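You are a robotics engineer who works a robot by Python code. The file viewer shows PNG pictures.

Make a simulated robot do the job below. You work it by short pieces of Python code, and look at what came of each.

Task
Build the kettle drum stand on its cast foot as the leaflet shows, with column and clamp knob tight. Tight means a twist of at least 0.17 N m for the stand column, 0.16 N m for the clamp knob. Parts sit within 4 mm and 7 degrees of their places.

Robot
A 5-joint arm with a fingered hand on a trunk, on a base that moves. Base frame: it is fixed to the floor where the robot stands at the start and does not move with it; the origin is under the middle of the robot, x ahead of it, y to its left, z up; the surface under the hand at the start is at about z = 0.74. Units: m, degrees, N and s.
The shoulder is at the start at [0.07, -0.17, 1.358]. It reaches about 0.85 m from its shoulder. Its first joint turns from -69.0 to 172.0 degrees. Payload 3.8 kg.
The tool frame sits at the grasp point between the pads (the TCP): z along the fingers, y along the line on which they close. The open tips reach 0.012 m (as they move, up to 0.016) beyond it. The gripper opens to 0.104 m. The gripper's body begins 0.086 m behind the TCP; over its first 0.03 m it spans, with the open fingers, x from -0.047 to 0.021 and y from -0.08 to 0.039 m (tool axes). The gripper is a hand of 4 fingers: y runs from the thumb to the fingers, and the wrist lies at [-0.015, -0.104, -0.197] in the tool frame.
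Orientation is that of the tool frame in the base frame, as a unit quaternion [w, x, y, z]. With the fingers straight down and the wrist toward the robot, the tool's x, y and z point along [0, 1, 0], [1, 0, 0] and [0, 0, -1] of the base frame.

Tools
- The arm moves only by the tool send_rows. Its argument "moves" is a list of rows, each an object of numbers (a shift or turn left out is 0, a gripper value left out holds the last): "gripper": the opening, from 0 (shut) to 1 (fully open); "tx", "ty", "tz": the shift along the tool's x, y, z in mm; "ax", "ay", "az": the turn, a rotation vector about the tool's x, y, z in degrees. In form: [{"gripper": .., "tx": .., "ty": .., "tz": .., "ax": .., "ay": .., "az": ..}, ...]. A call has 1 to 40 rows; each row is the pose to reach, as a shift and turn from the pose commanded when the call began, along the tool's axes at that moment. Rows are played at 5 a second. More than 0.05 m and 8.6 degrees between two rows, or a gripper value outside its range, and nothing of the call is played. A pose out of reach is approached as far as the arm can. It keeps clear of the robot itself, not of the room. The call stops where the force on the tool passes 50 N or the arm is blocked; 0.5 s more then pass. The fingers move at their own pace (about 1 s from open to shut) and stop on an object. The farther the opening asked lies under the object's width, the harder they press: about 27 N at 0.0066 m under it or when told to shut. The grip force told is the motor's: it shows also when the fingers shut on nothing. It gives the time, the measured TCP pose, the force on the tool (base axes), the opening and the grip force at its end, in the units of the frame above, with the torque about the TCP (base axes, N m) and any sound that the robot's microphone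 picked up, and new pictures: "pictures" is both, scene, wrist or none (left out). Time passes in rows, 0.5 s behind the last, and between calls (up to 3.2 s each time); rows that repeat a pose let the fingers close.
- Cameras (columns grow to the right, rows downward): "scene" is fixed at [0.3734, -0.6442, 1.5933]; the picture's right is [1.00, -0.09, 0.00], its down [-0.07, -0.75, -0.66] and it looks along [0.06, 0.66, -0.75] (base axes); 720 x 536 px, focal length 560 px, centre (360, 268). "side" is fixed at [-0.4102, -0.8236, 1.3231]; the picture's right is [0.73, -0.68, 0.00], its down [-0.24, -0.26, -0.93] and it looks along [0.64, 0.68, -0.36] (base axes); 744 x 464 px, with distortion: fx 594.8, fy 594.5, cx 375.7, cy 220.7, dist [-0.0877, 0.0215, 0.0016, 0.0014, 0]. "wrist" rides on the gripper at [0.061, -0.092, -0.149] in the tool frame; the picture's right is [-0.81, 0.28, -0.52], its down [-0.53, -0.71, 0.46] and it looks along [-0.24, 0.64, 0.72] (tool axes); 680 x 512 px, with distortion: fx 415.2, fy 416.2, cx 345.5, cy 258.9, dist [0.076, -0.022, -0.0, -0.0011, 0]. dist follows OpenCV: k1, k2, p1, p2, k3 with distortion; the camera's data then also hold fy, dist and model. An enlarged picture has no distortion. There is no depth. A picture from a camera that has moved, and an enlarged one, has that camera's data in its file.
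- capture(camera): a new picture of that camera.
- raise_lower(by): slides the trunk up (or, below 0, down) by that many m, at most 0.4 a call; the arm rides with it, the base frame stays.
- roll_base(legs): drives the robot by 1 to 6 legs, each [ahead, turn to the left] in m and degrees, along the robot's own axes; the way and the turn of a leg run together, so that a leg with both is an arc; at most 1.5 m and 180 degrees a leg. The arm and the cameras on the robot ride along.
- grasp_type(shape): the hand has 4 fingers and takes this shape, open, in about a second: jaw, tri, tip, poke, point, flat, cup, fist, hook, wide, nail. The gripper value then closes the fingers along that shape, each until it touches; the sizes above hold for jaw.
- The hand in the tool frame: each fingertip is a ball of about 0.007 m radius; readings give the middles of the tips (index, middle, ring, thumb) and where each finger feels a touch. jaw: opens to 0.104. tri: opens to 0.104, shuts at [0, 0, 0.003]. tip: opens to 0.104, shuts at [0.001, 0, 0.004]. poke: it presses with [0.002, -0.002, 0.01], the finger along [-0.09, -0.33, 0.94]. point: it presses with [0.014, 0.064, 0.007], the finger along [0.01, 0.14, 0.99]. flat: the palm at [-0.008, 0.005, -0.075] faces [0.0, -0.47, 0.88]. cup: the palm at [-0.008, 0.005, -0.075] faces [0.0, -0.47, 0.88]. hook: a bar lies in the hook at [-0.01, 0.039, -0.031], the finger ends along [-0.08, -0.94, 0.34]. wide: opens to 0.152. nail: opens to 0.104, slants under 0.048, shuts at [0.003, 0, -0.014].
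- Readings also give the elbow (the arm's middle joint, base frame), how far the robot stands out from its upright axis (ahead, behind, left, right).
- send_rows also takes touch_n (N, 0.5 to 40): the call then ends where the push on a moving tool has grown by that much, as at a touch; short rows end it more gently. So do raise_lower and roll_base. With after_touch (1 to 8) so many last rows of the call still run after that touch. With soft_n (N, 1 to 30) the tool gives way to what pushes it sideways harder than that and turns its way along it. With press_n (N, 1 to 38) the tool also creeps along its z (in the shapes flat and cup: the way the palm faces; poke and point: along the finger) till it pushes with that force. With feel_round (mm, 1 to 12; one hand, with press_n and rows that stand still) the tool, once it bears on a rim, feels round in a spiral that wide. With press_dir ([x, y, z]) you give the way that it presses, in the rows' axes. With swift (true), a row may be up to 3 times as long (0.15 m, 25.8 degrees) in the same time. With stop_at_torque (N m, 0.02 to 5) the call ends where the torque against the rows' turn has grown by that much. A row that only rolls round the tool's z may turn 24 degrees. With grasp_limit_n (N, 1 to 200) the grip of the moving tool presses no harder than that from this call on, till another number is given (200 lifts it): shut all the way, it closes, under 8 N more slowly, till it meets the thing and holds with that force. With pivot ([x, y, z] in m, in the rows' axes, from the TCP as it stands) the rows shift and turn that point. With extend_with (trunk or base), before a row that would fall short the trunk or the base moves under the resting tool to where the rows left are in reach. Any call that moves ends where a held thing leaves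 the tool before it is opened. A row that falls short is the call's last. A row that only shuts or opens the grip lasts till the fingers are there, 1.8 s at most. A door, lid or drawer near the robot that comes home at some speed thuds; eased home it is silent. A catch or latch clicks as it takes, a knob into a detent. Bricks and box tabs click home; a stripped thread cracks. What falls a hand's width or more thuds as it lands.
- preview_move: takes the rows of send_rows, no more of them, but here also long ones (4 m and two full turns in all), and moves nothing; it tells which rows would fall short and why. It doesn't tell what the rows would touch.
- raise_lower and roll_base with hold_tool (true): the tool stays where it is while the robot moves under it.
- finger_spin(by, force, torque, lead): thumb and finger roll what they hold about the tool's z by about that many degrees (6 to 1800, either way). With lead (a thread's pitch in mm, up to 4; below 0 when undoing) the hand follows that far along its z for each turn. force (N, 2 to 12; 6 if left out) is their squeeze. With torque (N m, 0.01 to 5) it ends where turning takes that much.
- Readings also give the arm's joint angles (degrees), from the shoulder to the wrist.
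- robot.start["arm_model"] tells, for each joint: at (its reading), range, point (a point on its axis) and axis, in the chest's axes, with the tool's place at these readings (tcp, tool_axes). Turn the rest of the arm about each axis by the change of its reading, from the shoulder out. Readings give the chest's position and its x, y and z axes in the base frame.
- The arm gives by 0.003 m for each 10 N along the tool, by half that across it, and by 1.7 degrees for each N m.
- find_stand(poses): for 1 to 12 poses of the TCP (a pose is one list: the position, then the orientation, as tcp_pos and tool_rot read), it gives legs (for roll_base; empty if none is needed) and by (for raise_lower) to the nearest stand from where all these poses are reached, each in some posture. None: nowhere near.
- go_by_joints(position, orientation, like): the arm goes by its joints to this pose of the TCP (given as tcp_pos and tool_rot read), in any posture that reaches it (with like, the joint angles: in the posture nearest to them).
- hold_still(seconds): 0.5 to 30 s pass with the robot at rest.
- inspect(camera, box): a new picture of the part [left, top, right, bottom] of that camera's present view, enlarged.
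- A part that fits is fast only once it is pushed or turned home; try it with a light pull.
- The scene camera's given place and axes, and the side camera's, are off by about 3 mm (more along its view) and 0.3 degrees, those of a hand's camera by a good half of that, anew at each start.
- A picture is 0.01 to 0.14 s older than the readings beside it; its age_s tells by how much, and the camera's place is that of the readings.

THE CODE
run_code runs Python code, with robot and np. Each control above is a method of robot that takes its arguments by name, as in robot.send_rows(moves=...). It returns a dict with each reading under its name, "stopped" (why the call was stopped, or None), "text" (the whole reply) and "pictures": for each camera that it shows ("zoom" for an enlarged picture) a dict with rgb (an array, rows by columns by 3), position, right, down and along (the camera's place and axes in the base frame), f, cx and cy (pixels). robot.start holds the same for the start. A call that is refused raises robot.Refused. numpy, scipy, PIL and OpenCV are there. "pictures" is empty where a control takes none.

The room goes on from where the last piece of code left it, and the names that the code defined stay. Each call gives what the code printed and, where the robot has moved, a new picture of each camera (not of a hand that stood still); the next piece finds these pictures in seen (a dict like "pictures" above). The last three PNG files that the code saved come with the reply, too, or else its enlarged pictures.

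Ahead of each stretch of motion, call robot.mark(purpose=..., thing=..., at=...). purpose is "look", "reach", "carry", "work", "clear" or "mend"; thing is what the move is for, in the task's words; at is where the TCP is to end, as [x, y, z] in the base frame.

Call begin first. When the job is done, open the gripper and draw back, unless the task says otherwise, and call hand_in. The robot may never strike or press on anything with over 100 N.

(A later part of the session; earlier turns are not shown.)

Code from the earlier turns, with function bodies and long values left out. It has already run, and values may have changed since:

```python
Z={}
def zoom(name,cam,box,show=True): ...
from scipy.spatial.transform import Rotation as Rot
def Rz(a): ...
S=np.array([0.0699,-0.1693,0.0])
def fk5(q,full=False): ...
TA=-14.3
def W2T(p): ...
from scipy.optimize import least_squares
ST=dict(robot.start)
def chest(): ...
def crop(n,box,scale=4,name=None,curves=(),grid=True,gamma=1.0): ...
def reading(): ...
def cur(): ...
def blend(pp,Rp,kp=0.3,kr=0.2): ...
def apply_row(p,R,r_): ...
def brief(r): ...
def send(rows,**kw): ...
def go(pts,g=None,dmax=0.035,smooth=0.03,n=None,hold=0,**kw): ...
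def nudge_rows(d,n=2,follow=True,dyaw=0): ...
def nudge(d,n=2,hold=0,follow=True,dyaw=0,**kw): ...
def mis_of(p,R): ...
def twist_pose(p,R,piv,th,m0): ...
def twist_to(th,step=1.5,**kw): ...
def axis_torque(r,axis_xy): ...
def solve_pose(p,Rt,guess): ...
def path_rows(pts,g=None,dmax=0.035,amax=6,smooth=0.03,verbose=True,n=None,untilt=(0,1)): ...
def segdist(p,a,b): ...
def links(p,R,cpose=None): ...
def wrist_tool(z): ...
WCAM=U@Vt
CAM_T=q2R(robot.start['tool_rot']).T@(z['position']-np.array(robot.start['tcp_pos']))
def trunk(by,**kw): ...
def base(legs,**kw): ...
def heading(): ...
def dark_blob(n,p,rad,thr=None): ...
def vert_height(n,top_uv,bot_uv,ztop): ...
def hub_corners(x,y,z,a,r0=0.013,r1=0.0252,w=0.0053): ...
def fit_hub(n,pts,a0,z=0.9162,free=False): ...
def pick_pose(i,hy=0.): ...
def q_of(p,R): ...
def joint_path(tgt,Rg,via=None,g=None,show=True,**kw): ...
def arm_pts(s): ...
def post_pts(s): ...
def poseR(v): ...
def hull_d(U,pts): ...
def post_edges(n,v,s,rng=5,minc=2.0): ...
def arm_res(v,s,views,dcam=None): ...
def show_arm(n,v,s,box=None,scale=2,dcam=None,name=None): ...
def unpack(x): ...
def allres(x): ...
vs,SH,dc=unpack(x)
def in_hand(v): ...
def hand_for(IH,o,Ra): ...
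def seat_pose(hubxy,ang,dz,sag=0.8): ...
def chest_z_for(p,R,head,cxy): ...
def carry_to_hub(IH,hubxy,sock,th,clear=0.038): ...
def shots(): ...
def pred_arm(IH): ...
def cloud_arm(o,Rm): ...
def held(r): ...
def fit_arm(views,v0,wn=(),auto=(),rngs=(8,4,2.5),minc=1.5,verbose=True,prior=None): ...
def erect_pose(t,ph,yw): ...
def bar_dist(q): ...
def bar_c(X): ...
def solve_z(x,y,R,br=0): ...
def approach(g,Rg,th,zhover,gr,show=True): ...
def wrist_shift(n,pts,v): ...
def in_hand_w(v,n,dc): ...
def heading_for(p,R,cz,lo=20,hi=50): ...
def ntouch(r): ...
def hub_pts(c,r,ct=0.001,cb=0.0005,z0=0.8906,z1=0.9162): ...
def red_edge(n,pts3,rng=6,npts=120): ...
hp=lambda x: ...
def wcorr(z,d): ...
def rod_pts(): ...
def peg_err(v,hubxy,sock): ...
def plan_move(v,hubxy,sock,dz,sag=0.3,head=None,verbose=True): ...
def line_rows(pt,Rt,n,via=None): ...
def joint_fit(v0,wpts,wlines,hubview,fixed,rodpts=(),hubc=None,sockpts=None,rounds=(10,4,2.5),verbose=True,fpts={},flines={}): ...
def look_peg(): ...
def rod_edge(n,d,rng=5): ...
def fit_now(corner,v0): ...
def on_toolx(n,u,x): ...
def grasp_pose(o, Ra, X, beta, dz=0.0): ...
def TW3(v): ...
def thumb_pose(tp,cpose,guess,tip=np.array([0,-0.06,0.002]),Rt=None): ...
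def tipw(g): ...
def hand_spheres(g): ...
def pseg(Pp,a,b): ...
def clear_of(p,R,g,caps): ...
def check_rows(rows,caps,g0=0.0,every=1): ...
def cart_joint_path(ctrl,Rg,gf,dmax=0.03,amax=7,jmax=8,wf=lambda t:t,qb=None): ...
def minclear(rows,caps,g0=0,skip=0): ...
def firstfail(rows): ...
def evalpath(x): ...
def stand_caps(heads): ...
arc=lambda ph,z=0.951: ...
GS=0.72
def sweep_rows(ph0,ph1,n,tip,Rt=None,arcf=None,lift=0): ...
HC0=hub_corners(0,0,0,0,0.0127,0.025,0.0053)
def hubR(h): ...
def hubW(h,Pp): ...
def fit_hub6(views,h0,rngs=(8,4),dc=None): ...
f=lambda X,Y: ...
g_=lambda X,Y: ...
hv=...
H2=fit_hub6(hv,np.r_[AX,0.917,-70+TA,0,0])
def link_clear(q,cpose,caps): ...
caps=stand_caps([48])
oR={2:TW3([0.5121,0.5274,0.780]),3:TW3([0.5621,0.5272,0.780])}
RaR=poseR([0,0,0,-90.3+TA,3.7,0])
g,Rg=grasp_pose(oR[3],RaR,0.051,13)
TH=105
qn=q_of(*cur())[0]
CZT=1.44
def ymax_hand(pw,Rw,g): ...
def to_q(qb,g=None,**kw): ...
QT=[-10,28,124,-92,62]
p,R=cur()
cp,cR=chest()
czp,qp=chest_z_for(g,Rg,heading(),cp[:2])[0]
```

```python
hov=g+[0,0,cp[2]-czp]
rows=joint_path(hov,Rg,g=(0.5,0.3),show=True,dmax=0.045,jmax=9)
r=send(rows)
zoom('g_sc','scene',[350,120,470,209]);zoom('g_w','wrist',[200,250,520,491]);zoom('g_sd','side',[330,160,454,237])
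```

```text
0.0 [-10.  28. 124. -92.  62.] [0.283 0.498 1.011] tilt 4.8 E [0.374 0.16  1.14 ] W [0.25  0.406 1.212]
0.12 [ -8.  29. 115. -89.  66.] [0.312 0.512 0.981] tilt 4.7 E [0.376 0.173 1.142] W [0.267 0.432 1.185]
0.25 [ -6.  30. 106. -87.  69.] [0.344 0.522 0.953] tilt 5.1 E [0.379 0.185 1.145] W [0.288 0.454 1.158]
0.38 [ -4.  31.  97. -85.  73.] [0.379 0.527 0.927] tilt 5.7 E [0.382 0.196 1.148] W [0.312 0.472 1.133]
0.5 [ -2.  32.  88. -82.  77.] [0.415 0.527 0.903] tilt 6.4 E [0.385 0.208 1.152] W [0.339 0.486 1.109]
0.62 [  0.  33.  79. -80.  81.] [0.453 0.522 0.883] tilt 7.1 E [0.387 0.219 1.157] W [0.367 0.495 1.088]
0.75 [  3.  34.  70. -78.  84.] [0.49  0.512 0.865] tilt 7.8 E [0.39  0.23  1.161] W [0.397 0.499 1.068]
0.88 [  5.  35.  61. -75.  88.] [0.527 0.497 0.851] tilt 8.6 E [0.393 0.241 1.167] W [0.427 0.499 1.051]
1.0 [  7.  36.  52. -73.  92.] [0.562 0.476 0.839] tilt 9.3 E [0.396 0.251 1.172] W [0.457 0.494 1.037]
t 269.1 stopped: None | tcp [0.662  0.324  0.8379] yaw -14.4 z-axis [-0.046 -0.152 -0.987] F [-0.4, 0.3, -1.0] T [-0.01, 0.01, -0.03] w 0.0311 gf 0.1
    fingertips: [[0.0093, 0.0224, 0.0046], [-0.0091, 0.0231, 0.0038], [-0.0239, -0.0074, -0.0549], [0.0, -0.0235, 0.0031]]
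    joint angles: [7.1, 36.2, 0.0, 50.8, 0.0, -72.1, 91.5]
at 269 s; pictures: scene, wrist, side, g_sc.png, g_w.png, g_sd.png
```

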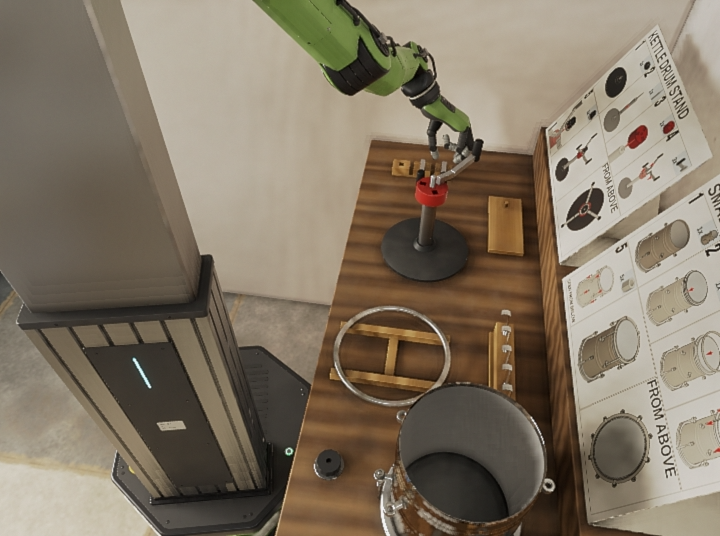

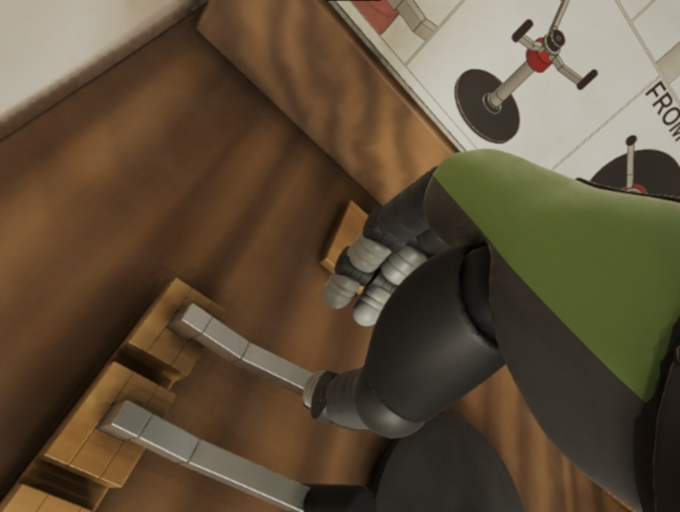

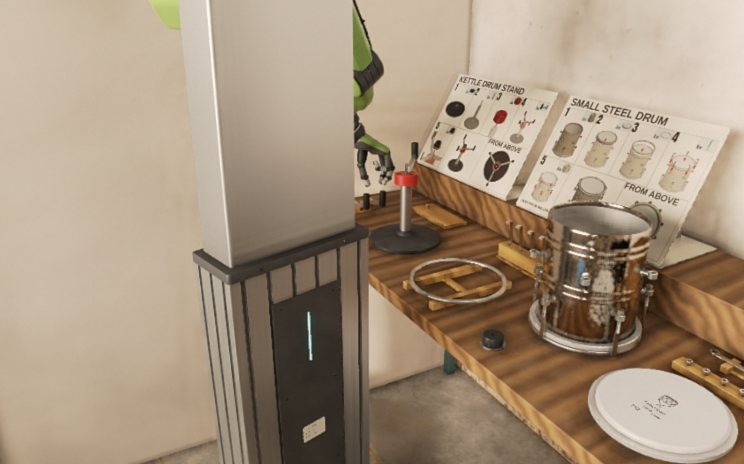

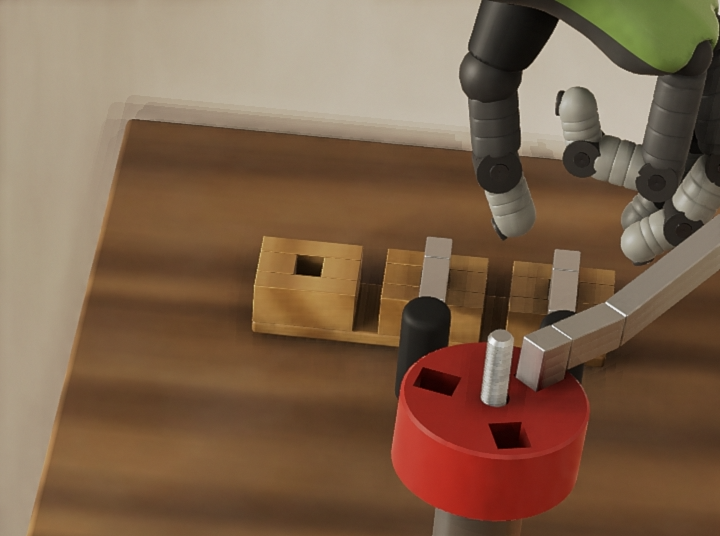

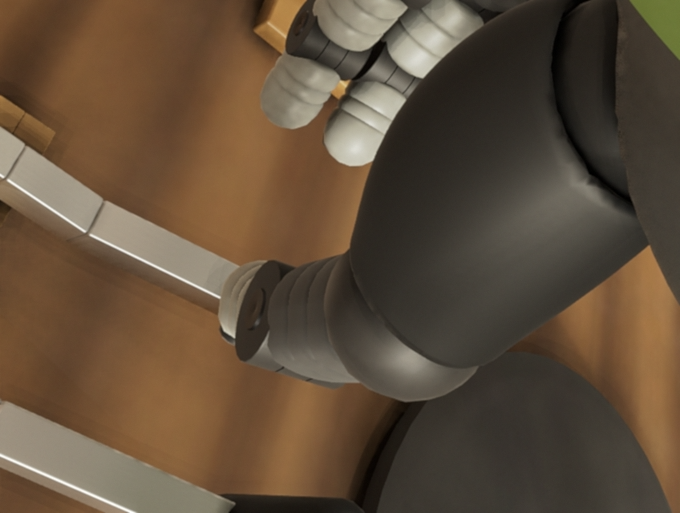

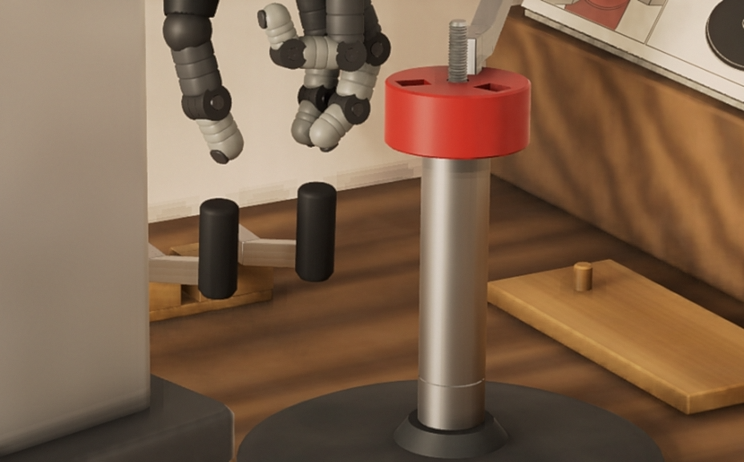

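```python
v3=np.r_[oR[3],-90.3+TA,3.7,0]
zoom('g_w','wrist',[90,270,350,466],False)
show_arm('g_w',v3,SH,scale=1.6) if False else show_arm('g_w',v3,SH,scale=2,box=[100,30,640,480])
def tips_w():
    p,R=reading();return p+np.array(ST['fingertips'])@R.T
def ball_curves(n,Pp,r_=0.007):
    out=[]
    for c in Pp:
        d=c-np.array(Z[n]['position']);d/=np.linalg.norm(d);u=np.cross(d,[0,0,1]);u/=np.linalg.norm(u);w=np.cross(d,u)
        out.append([c+r_*(np.cos(t)*u+np.sin(t)*w) for t in np.linspace(0,2*np.pi,20,endpoint=False)])
    return out
A=arm_pts(SH);ap=[poseR(v3)@A[k]+v3[:3] for k in A]
crop('g_sc',[460,150,700,330],4,curves=ball_curves('g_sc',tips_w())+[ap]);crop('g_sd',[180,90,380,300],4,curves=ball_curves('g_sd',tips_w())+[ap])
```

```text
at 269 s; pictures: g_w_a.png, g_sc_c.png, g_sd_c.png
```

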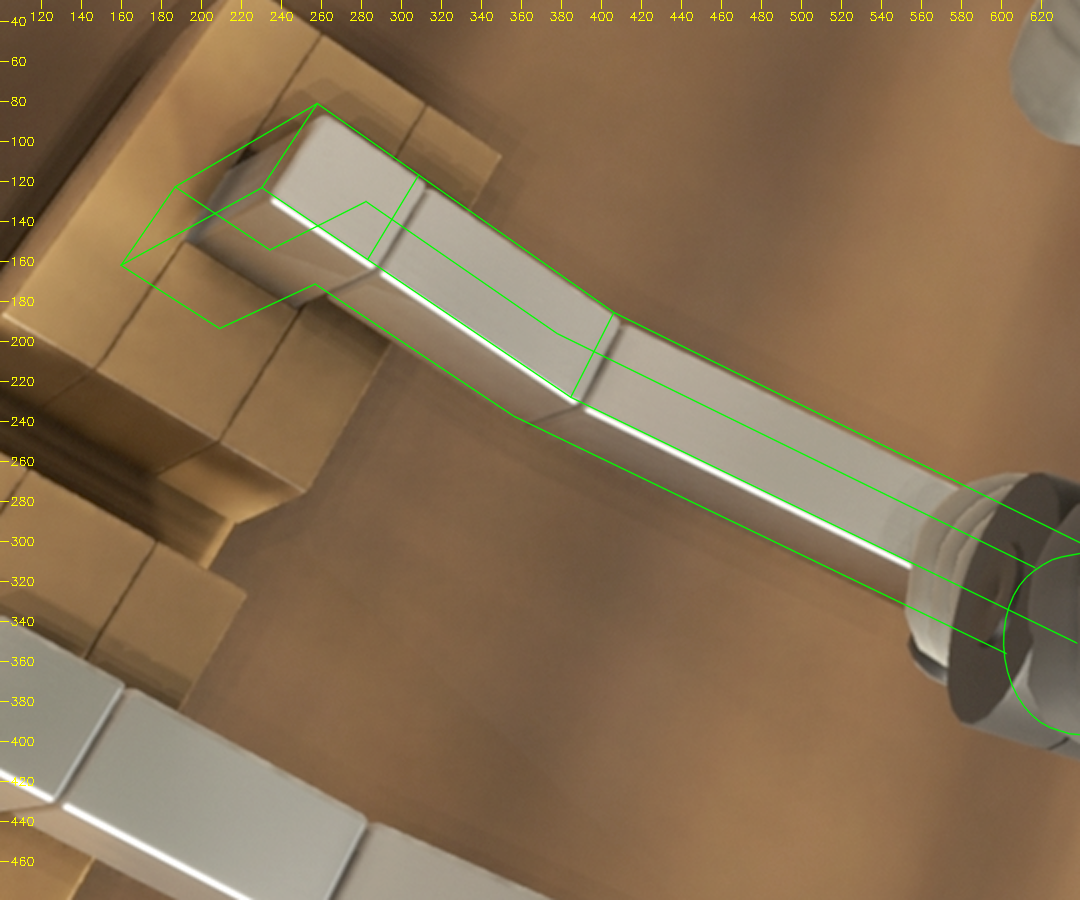

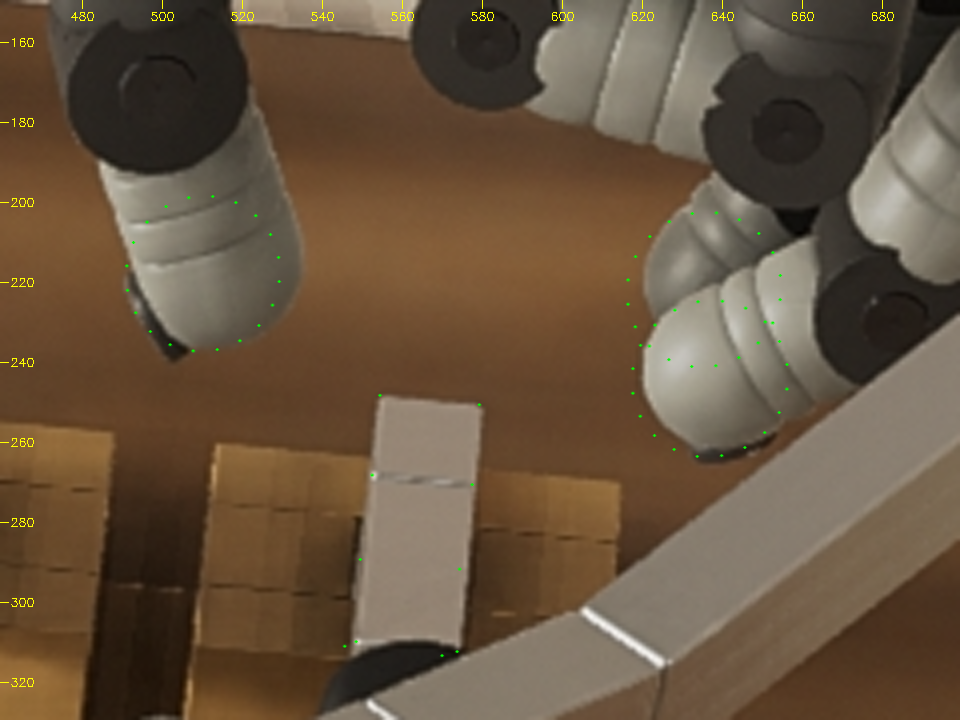

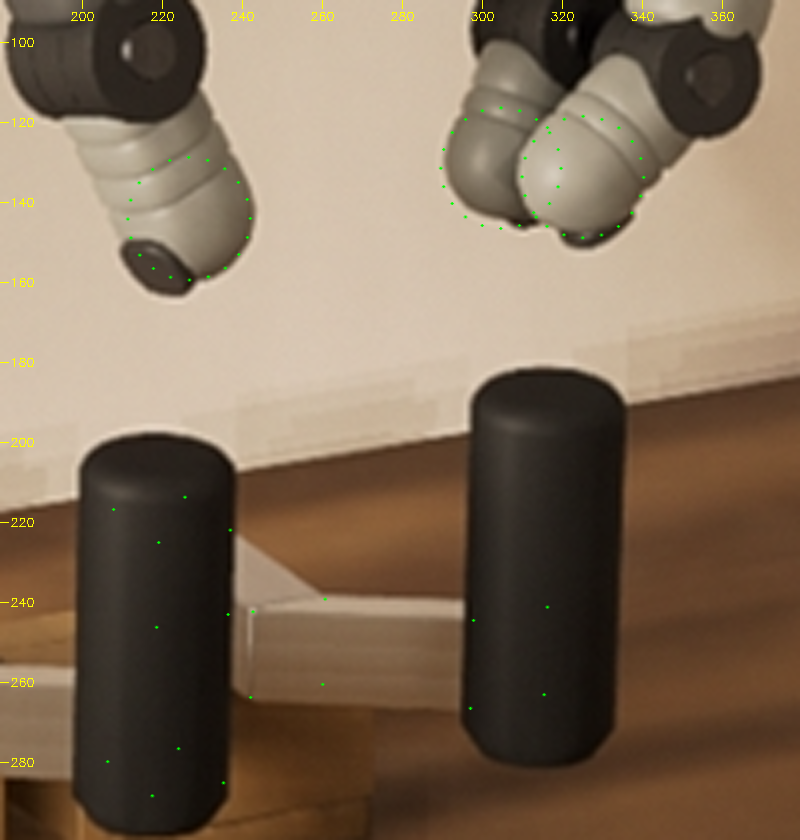

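```python
p,R=cur();print(g,p,reading()[0])
dz=g[2]-0.0007-0.8385
r=trunk(dz,touch_n=4)
zoom('g_w','wrist',[200,220,440,401],False);show_arm('g_w',v3,SH,scale=1)
zoom('g_sd','side',[330,160,454,237],False)
crop('g_sd',[180,130,380,320],4,curves=ball_curves('g_sd',tips_w())+[ap])
Ra=poseR(v3);print('tips in arm frame',((tips_w()-v3[:3])@Ra).round(4),[bar_c(X).round(4) for X in (0.042,0.051,0.06)])
```

```text
[0.6621 0.3228 0.7829] [0.6621 0.3232 0.839 ] [0.662  0.324  0.8379]
t 273.4 stopped: None | tcp [0.6626 0.3253 0.7812] yaw -14.3 z-axis [-0.047 -0.15  -0.988] F [0.6, 1.1, 1.0] T [0.0, -0.01, 0.0] w 0.0311 gf 0.0
    fingertips: [[0.0093, 0.0224, 0.0046], [-0.0091, 0.0231, 0.0038], [-0.0239, -0.0074, -0.0549], [0.0, -0.0235, 0.0031]]
    joint angles: [7.4, 36.1, 0.0, 50.0, 0.0, -71.3, 91.4]
tips in arm frame [[ 0.04    0.0222 -0.0024]
 [ 0.0577  0.023   0.0024]
 [ 0.0594 -0.0069  0.0632]
 [ 0.0489 -0.0236  0.0015]] [array([ 0.042 ,  0.    , -0.0011]), array([0.051 , 0.    , 0.0021]), array([0.06  , 0.    , 0.0053])]
at 273 s; pictures: scene, wrist, side, g_w_a.png, g_sd_c.png
```

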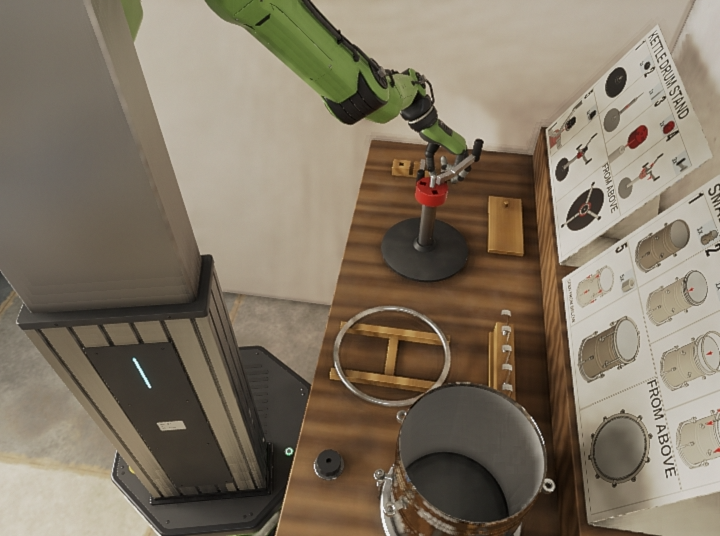

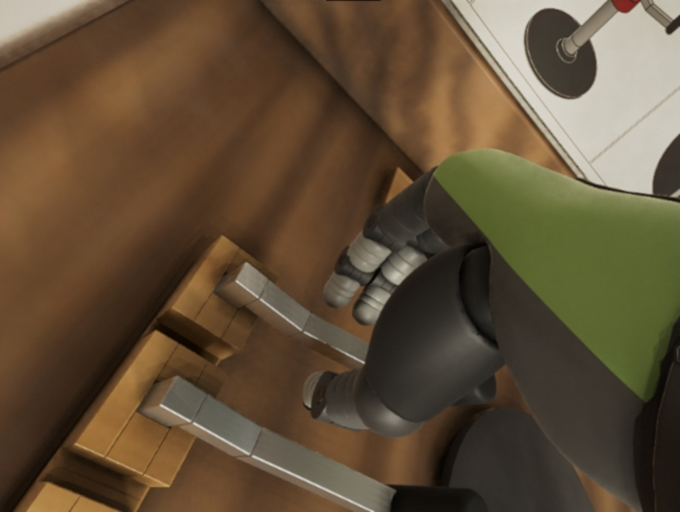

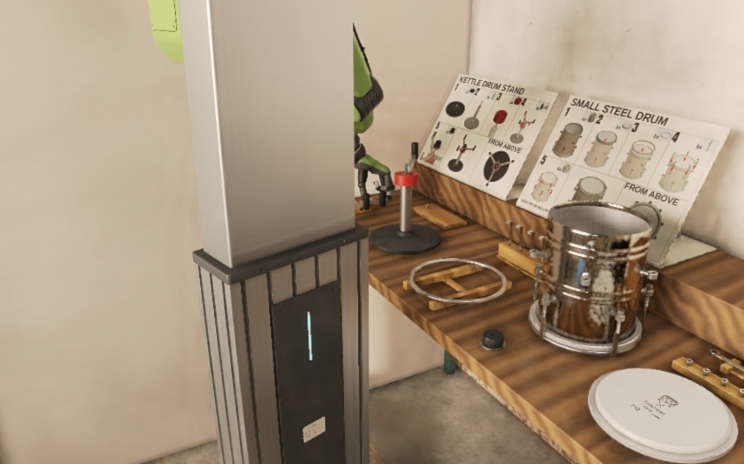

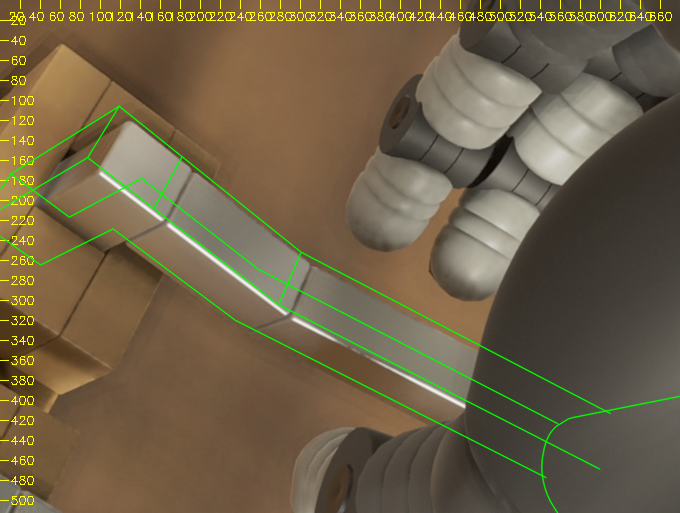

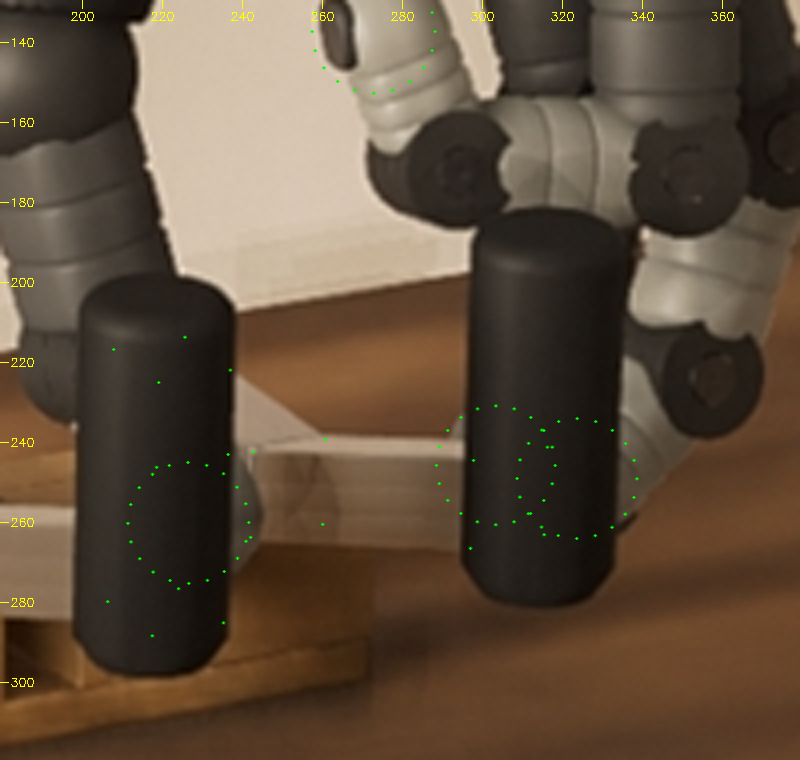

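```python
W_={'pts':{'tbr':(127,120),'tbl':(97,172),'tsr':(191,167),'tsl':(164,223),'tkr':(312,262),'tkl':(290,318),'ukl':(258,329)},'lines':[(('tkl','tjl'),(465,409)),(('tkr','tjr'),(480,347)),(('ukl','ujl'),(466,430))]}
so=least_squares(lambda y:np.r_[arm_res(v3,SH,{'g_w':W_},{'g_w':y*0.001}),y/2.0],np.zeros(3),loss='soft_l1')
print('arm seems shifted by',so.x.round(2),np.sqrt(np.mean(so.fun**2)))
T_=((tips_w()-v3[:3]-so.x*0.001)@Ra);print(T_.round(4),[(t[2]-bar_c(t[0])[2]).round(4) for t in T_[[0,1,3]]])
show_arm('g_w',v3,SH,scale=1,dcam={'g_w':so.x*0.001})
```

```text
arm seems shifted by [-2.13 -1.17  1.74] 6.283392916196618
[[ 0.0384  0.0239 -0.0043]
 [ 0.0562  0.0248  0.0006]
 [ 0.0578 -0.0052  0.0614]
 [ 0.0474 -0.0219 -0.0003]] [np.float64(-0.0019), np.float64(-0.0034), np.float64(-0.0012)]
at 273 s; pictures: g_w_a.png
```

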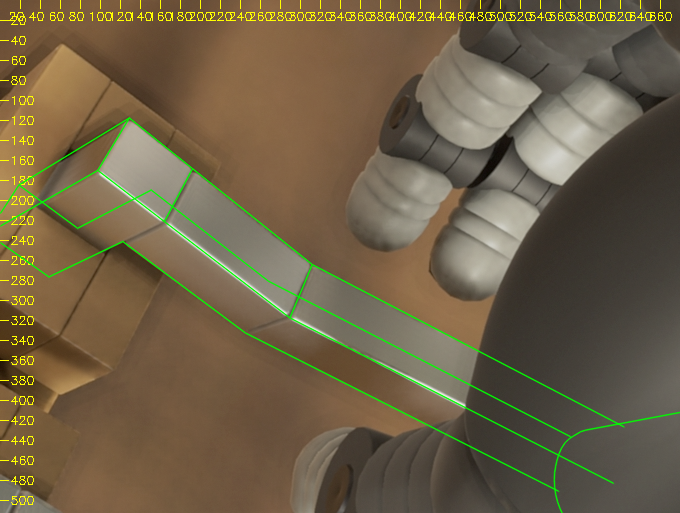

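```python
del W_['pts']['ukl'];W_['lines']=W_['lines'][:2]
so=least_squares(lambda y:np.r_[arm_res(v3,SH,{'g_w':W_},{'g_w':y*0.001}),y/1.5],np.zeros(3),loss='soft_l1')
print('arm seems shifted by',so.x.round(2),np.sqrt(np.mean(so.fun**2)),np.sqrt(np.diag(np.linalg.inv(so.jac.T@so.jac))))
T_=((tips_w()-v3[:3]-so.x*0.001)@Ra);print(T_.round(4),[(t[2]-bar_c(t[0])[2]).round(4) for t in T_[[0,1,3]]])
print(WCAM if 'WCAM' in globals() else '', CAM_T)
```

```text
arm seems shifted by [-2.25 -1.18  1.68] 2.446119347499273 [0.2991 0.2891 0.6039]
[[ 0.0384  0.0241 -0.0042]
 [ 0.0561  0.0249  0.0006]
 [ 0.0578 -0.0051  0.0614]
 [ 0.0473 -0.0218 -0.0003]] [np.float64(-0.0019), np.float64(-0.0033), np.float64(-0.0011)]
[[-0.8107 -0.533  -0.2422]
 [ 0.2758 -0.7126  0.6451]
 [-0.5164  0.4562  0.7247]] [ 0.0596 -0.0908 -0.1506]
at 273 s; pictures: none, as the robot has not moved
```

```python
r=trunk(0.0013)
r=send([dict(gripper=0.12),dict(gripper=0.0),dict(gripper=0.0)],grasp_limit_n=12)
zoom('g_w','wrist',[200,220,440,401]);zoom('g_sd','side',[330,160,454,237],False);crop('g_sd',[180,130,380,320],4)
```

```text
t 273.9 stopped: None | tcp [0.6627 0.324  0.7822] yaw -14.3 z-axis [-0.044 -0.151 -0.988] F [0.3, -0.3, -0.3] T [0.0, 0.01, 0.01] w 0.0311 gf 0.1
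    fingertips: [[0.0093, 0.0224, 0.0046], [-0.0091, 0.0231, 0.0038], [-0.0239, -0.0074, -0.0549], [0.0, -0.0235, 0.0031]]
    joint angles: [7.4, 36.1, 0.0, 50.2, 0.0, -71.6, 91.4]
t 276.1 stopped: None | tcp [0.6628 0.3239 0.7821] yaw -14.3 z-axis [-0.044 -0.151 -0.988] F [0.5, 0.4, 0.0] T [0.02, 0.02, 0.03] w 0.0105 gf 11.7
    mean force: [-0.21, 0.12, 0.05]
    fingertips: [[0.008, 0.0097, 0.0034], [-0.0094, 0.0102, 0.0027], [-0.0255, -0.0052, -0.0649], [-0.0002, -0.0104, 0.0018]]
    touch: [[0.0086, 0.005, 0.0037], [-0.0094, 0.0053, 0.0032], -, [-0.0004, -0.0046, 0.0023]]
    joint angles: [7.3, 36.1, 0.0, 50.3, 0.0, -71.6, 91.4]
at 276 s; pictures: scene, wrist, side, g_w.png, g_sd_c.png
```

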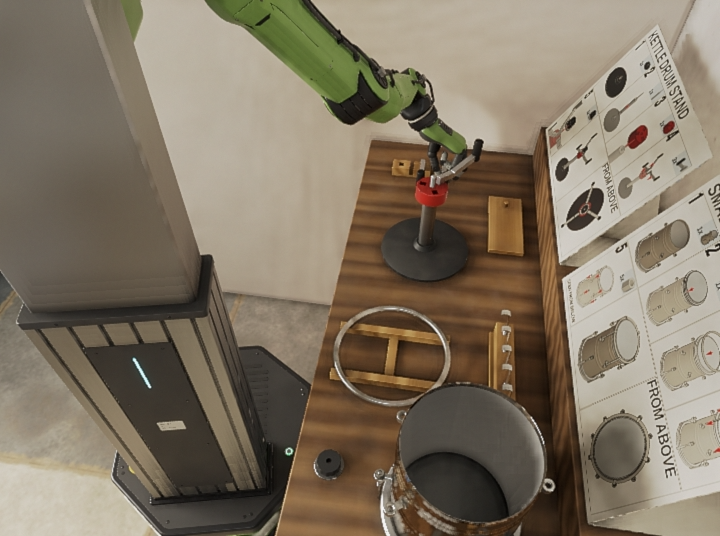

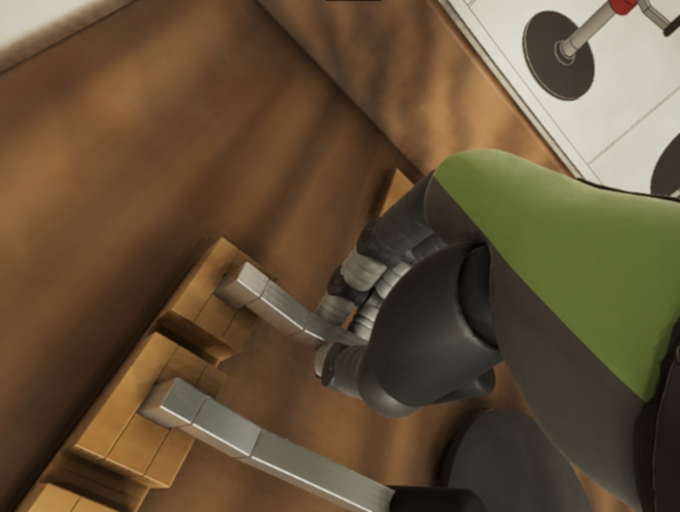

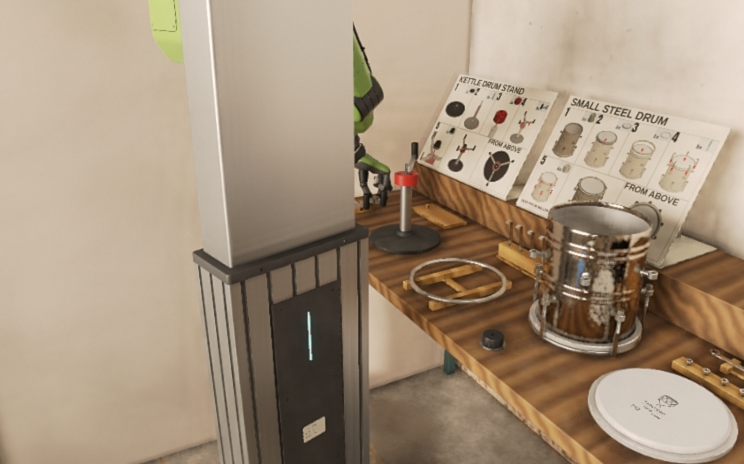

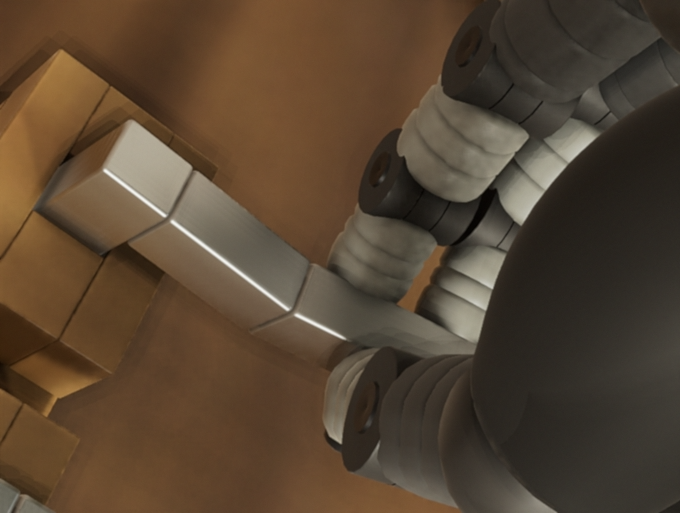

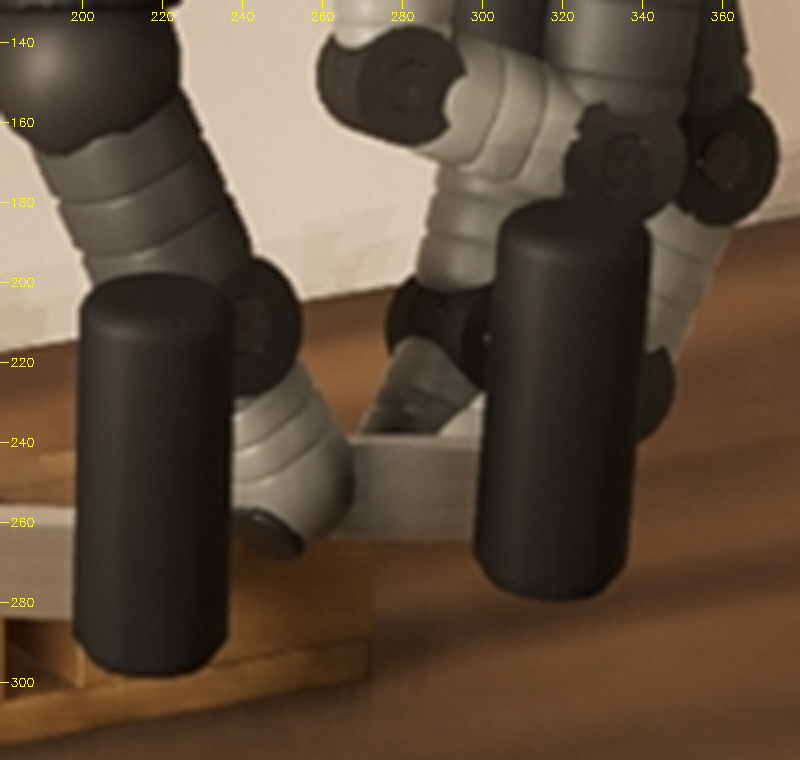

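```python
p,R=cur()
robot.mark(purpose='carry',thing='arm 2',at=[0.607,0.066,0.934])
r=trunk(0.032,touch_n=5)
zoom('g_w','wrist',[200,220,440,401]);zoom('g_sd','side',[330,160,454,237]);zoom('g_sc','scene',[380,115,500,204])
```

```text
t 278.8 stopped: None | tcp [0.6625 0.3268 0.8153] yaw -14.4 z-axis [-0.042 -0.154 -0.987] F [0.2, 0.4, -0.7] T [0.01, -0.02, 0.01] w 0.0107 gf 11.7
    fingertips: [[0.008, 0.0097, 0.0034], [-0.0094, 0.0102, 0.0027], [-0.0257, -0.0039, -0.0661], [-0.0002, -0.0104, 0.0018]]
    touch: [[0.0079, 0.005, 0.0029], [-0.0088, 0.0054, 0.0028], -, [0.0002, -0.0046, 0.0011]]
    joint angles: [7.1, 36.2, 0.0, 50.9, 0.0, -72.1, 91.4]
at 279 s; pictures: scene, wrist, side, g_w.png, g_sd.png, g_sc.png
```

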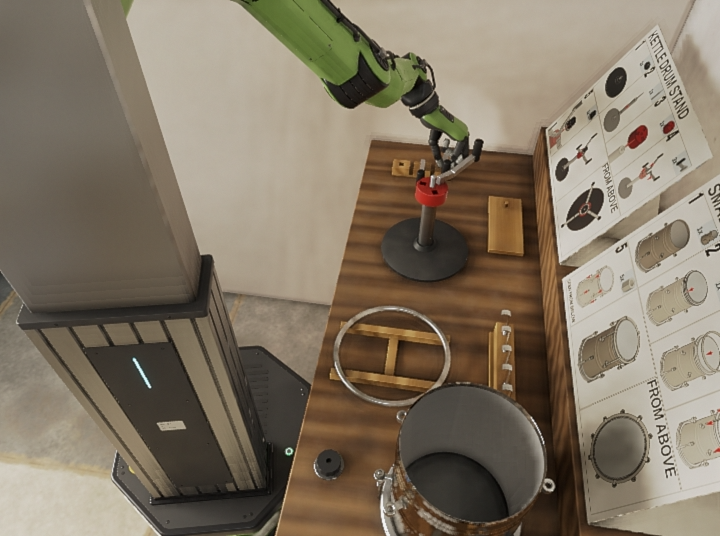

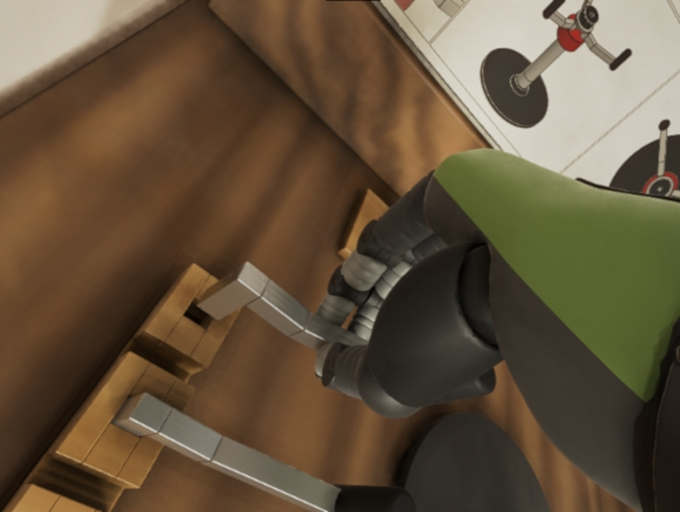

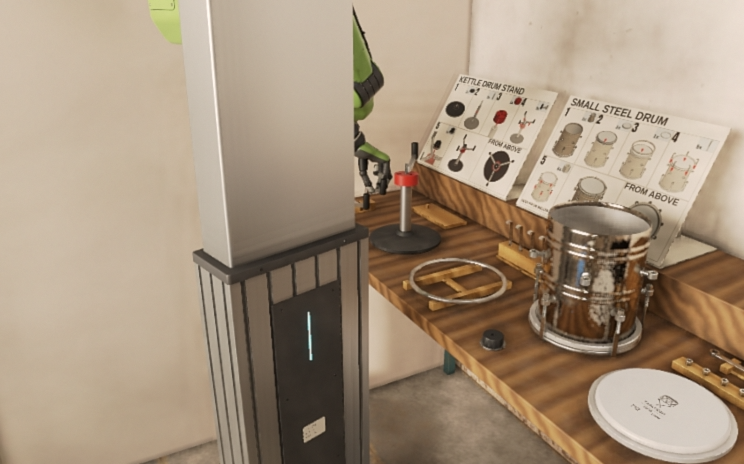

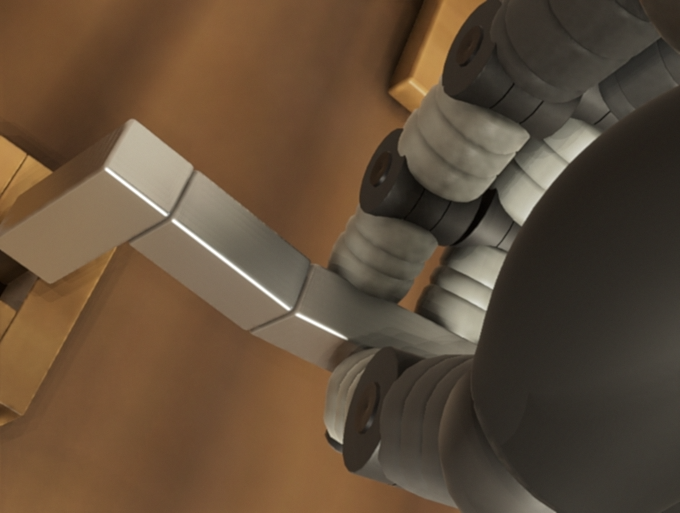

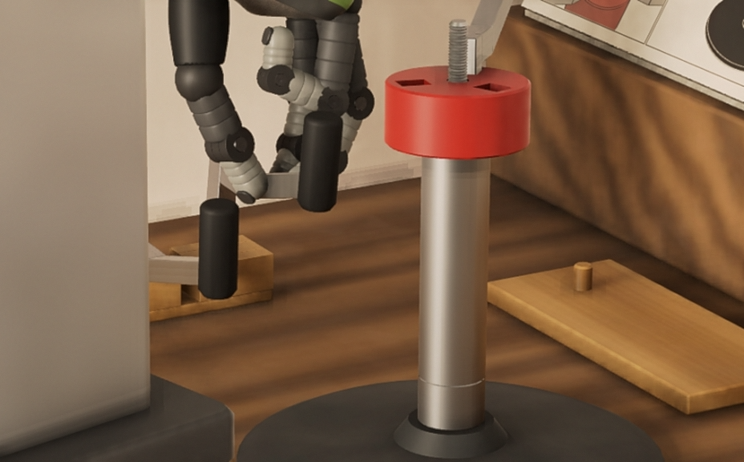

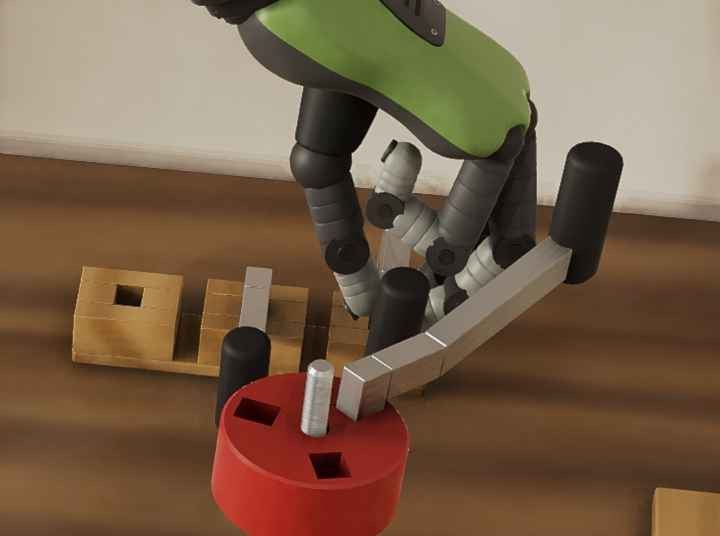

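```python
zoom('i_w','wrist',[185,245,345,365],False);crop('i_w',[0,0,680,512],2,gamma=0.7)
zoom('h_sc','scene',[380,135,500,224],False);zoom('h_sd','side',[350,130,474,207],False)
H2=fit_hub6(hv,H2)
crop('h_sc',[200,220,440,440],3,curves=[hubW(H2,HC0)],gamma=0.8)
```

```text
hub top [0.5886 0.1359 0.9171] front socket(table) -72.04 tilt rotvec [-3.16  2.65] rms 0.42 [102, 68]
at 279 s; pictures: i_w_c.png, h_sc_c.png
```

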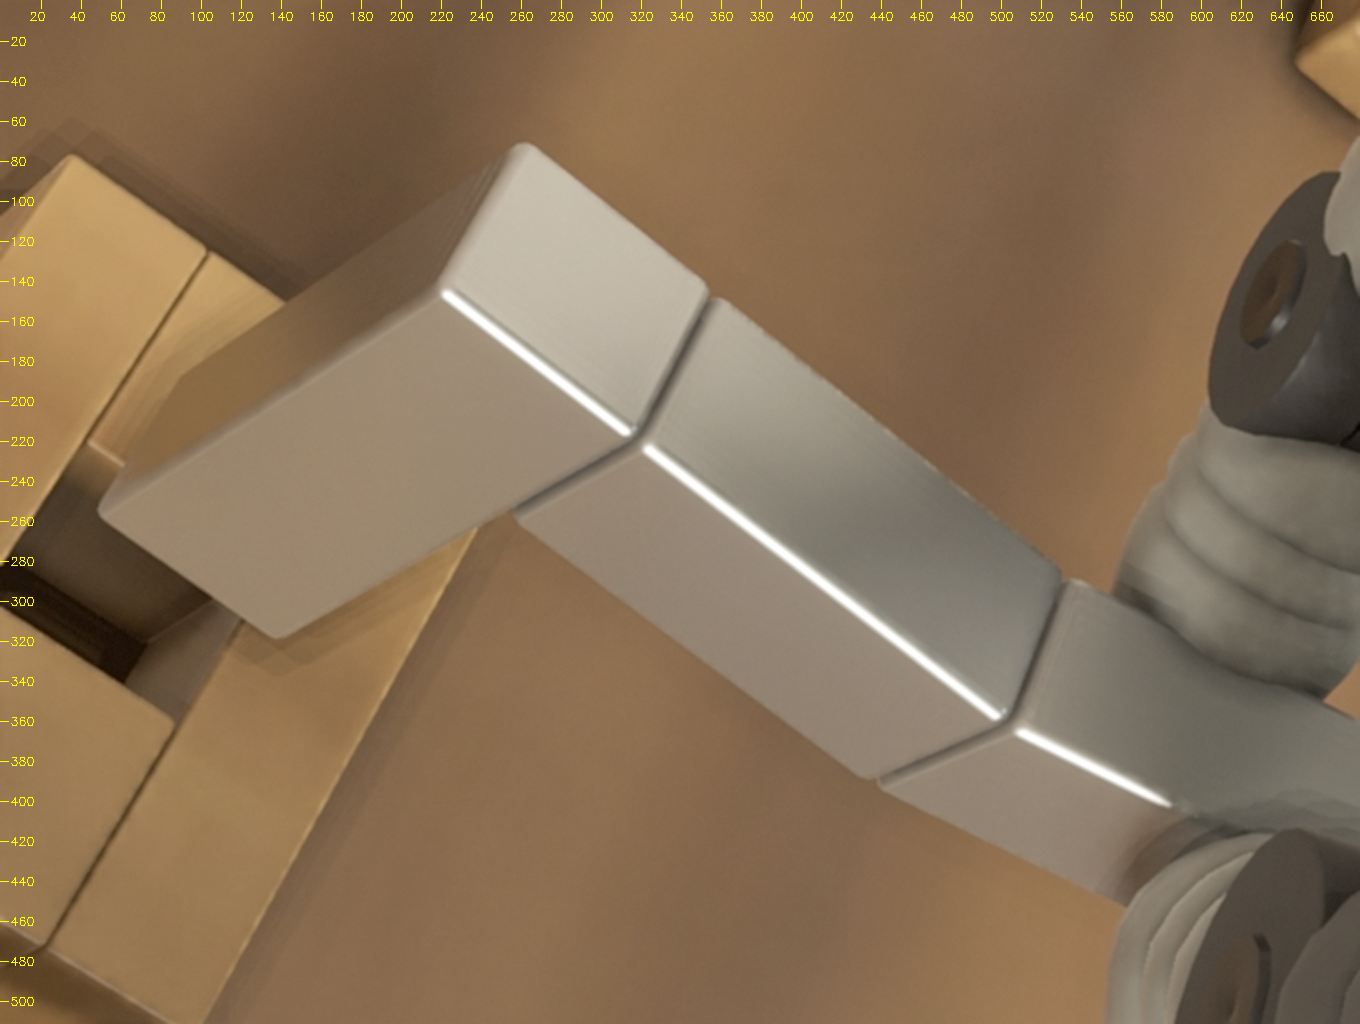

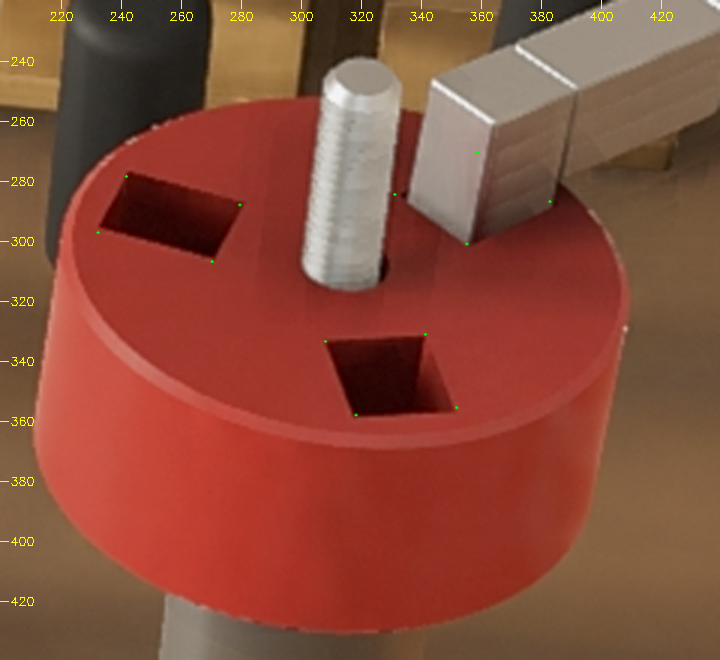

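```python
h2=lambda X,Y:np.array([X/2-0.25,Y/2-0.25])
IW={'pts':{'tbr':h2(525,138),'tbl':h2(440,290),'tsr':h2(712,290),'tsl':h2(636,441),'usl':h2(510,513),'bbl':h2(96,512),'bsl':h2(277,640),'bbr':h2(180,374),'tkr':h2(1066,573),'tkl':h2(1009,723),'ukl':h2(872,783)},
    'lines':[(('ukl','ujl'),h2(1125,906)),(('tkr','tjr'),h2(1358,718)),(('tkl','tjl'),h2(1168,804))]}
v=v3+[0,0,0.032,0,0,0]
vw,_=fit_arm({'i_w':IW},v)
views={'i_w':IW,'g_sd':{},'g_sc':{}}
vc,dc=fit_arm(views,v,wn=('i_w',),auto=('g_sd','g_sc'))
show_arm('i_w',vw,SH,scale=1);show_arm('g_sd',vc,SH,box=[180,80,380,240],scale=4)
def ih_w(v,n,d=0):
    pw,Rw=wrist_tool(Z[n]);return Rw.T@(v[:3]+d-pw),Rw.T@poseR(v)
IHa=ih_w(vw,'i_w');IHb=ih_w(vc,'i_w',dc['i_w'])
for I in (IHa,IHb): print(I[0],Rot.from_matrix(I[1]).as_euler('ZYX',degrees=True),I[0]+I[1]@[0,0,-SH['L']])
```

```text
arm(table) [0.5627 0.5257 0.8122] dir -90.45 sag 3.27 roll -3.59 wrist offs [0. 0. 0.] rms 0.74
arm(table) [0.5628 0.5277 0.8122] dir -90.44 sag 3.27 roll -3.58 wrist offs [-0.7 -1.9 -0. ] rms 0.57
[ 0.0457  0.0013 -0.0057] [-179.654   -12.5231  176.6303] [ 0.0528 -0.0005  0.0262]
[ 0.0457  0.0013 -0.0057] [-179.6583  -12.5178  176.6429] [ 0.0528 -0.0006  0.0262]
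at 279 s; pictures: i_w_a.png, g_sd_a.png
```

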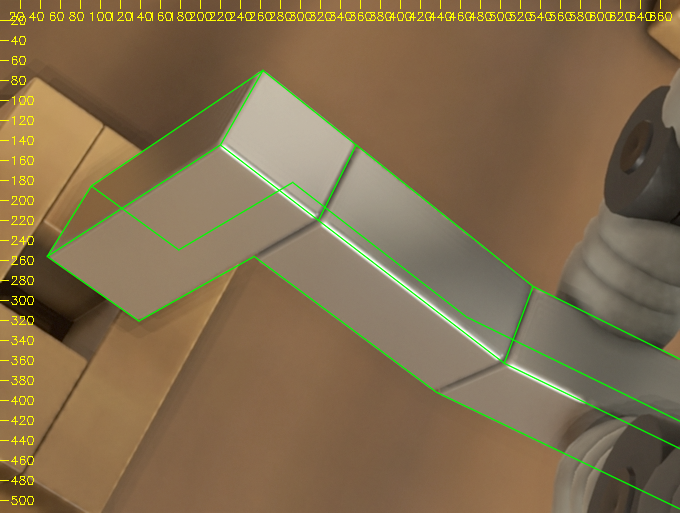

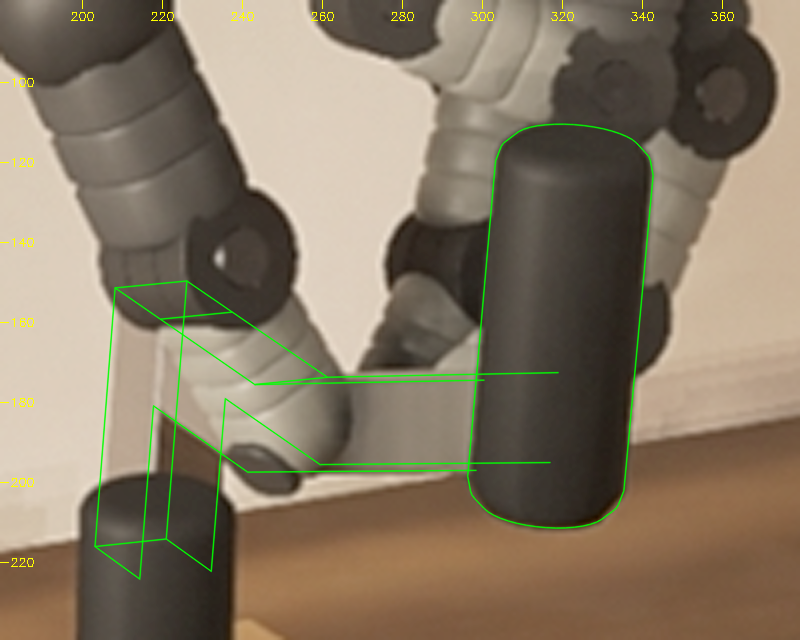

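```python
IH=IHb
def sock_pose(h,dz,k=0.8):
    """arm pose: peg end dz over the front socket of hub pose h, leaning k of the hub's tilt"""
    Ra_=Rot.from_rotvec(k*np.array([h[4],h[5],0]),degrees=True).as_matrix()@Rz(h[3])
    b=hubW(h,np.array([0.01885,0,0]))+[0,0,dz]
    return b-Ra_@np.array([0,0,-SH['L']]),Ra_
o_,Ra_=sock_pose(H2,0.0);print(Rot.from_matrix(Ra_).as_euler('ZYX',degrees=True))
ph,Rh=hand_for(IH,o_,Ra_);print(W2T(ph),Rz(-TA)@Rh[:,2])
cp,cR=chest()
for th in range(62,92,3): print(th,chest_z_for(ph,Rh,th+TA,cp[:2]))
```

```text
[-86.291   -2.3894  -2.2765]
[0.5565 0.2171 0.9569] [ 0.0971 -0.239  -0.9662]
62 []
65 []
68 [(np.float64(1.3187), array([  -8.,   40.,  132., -111.,   55.]))]
71 [(np.float64(1.3576), array([ -16.,   42.,  128., -104.,   63.]))]
74 [(np.float64(1.3883), array([-21.,  44., 124., -98.,  69.]))]
77 [(np.float64(1.4137), array([-26.,  45., 121., -93.,  75.]))]
80 [(np.float64(1.4354), array([-30.,  47., 118., -89.,  81.]))]
83 [(np.float64(1.4542), array([-34.,  47., 115., -86.,  86.]))]
86 [(np.float64(1.4708), array([-37.,  48., 112., -83.,  90.]))]
89 [(np.float64(1.4854), array([-40.,  48., 110., -80.,  95.]))]
at 279 s; pictures: none, as the robot has not moved
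```

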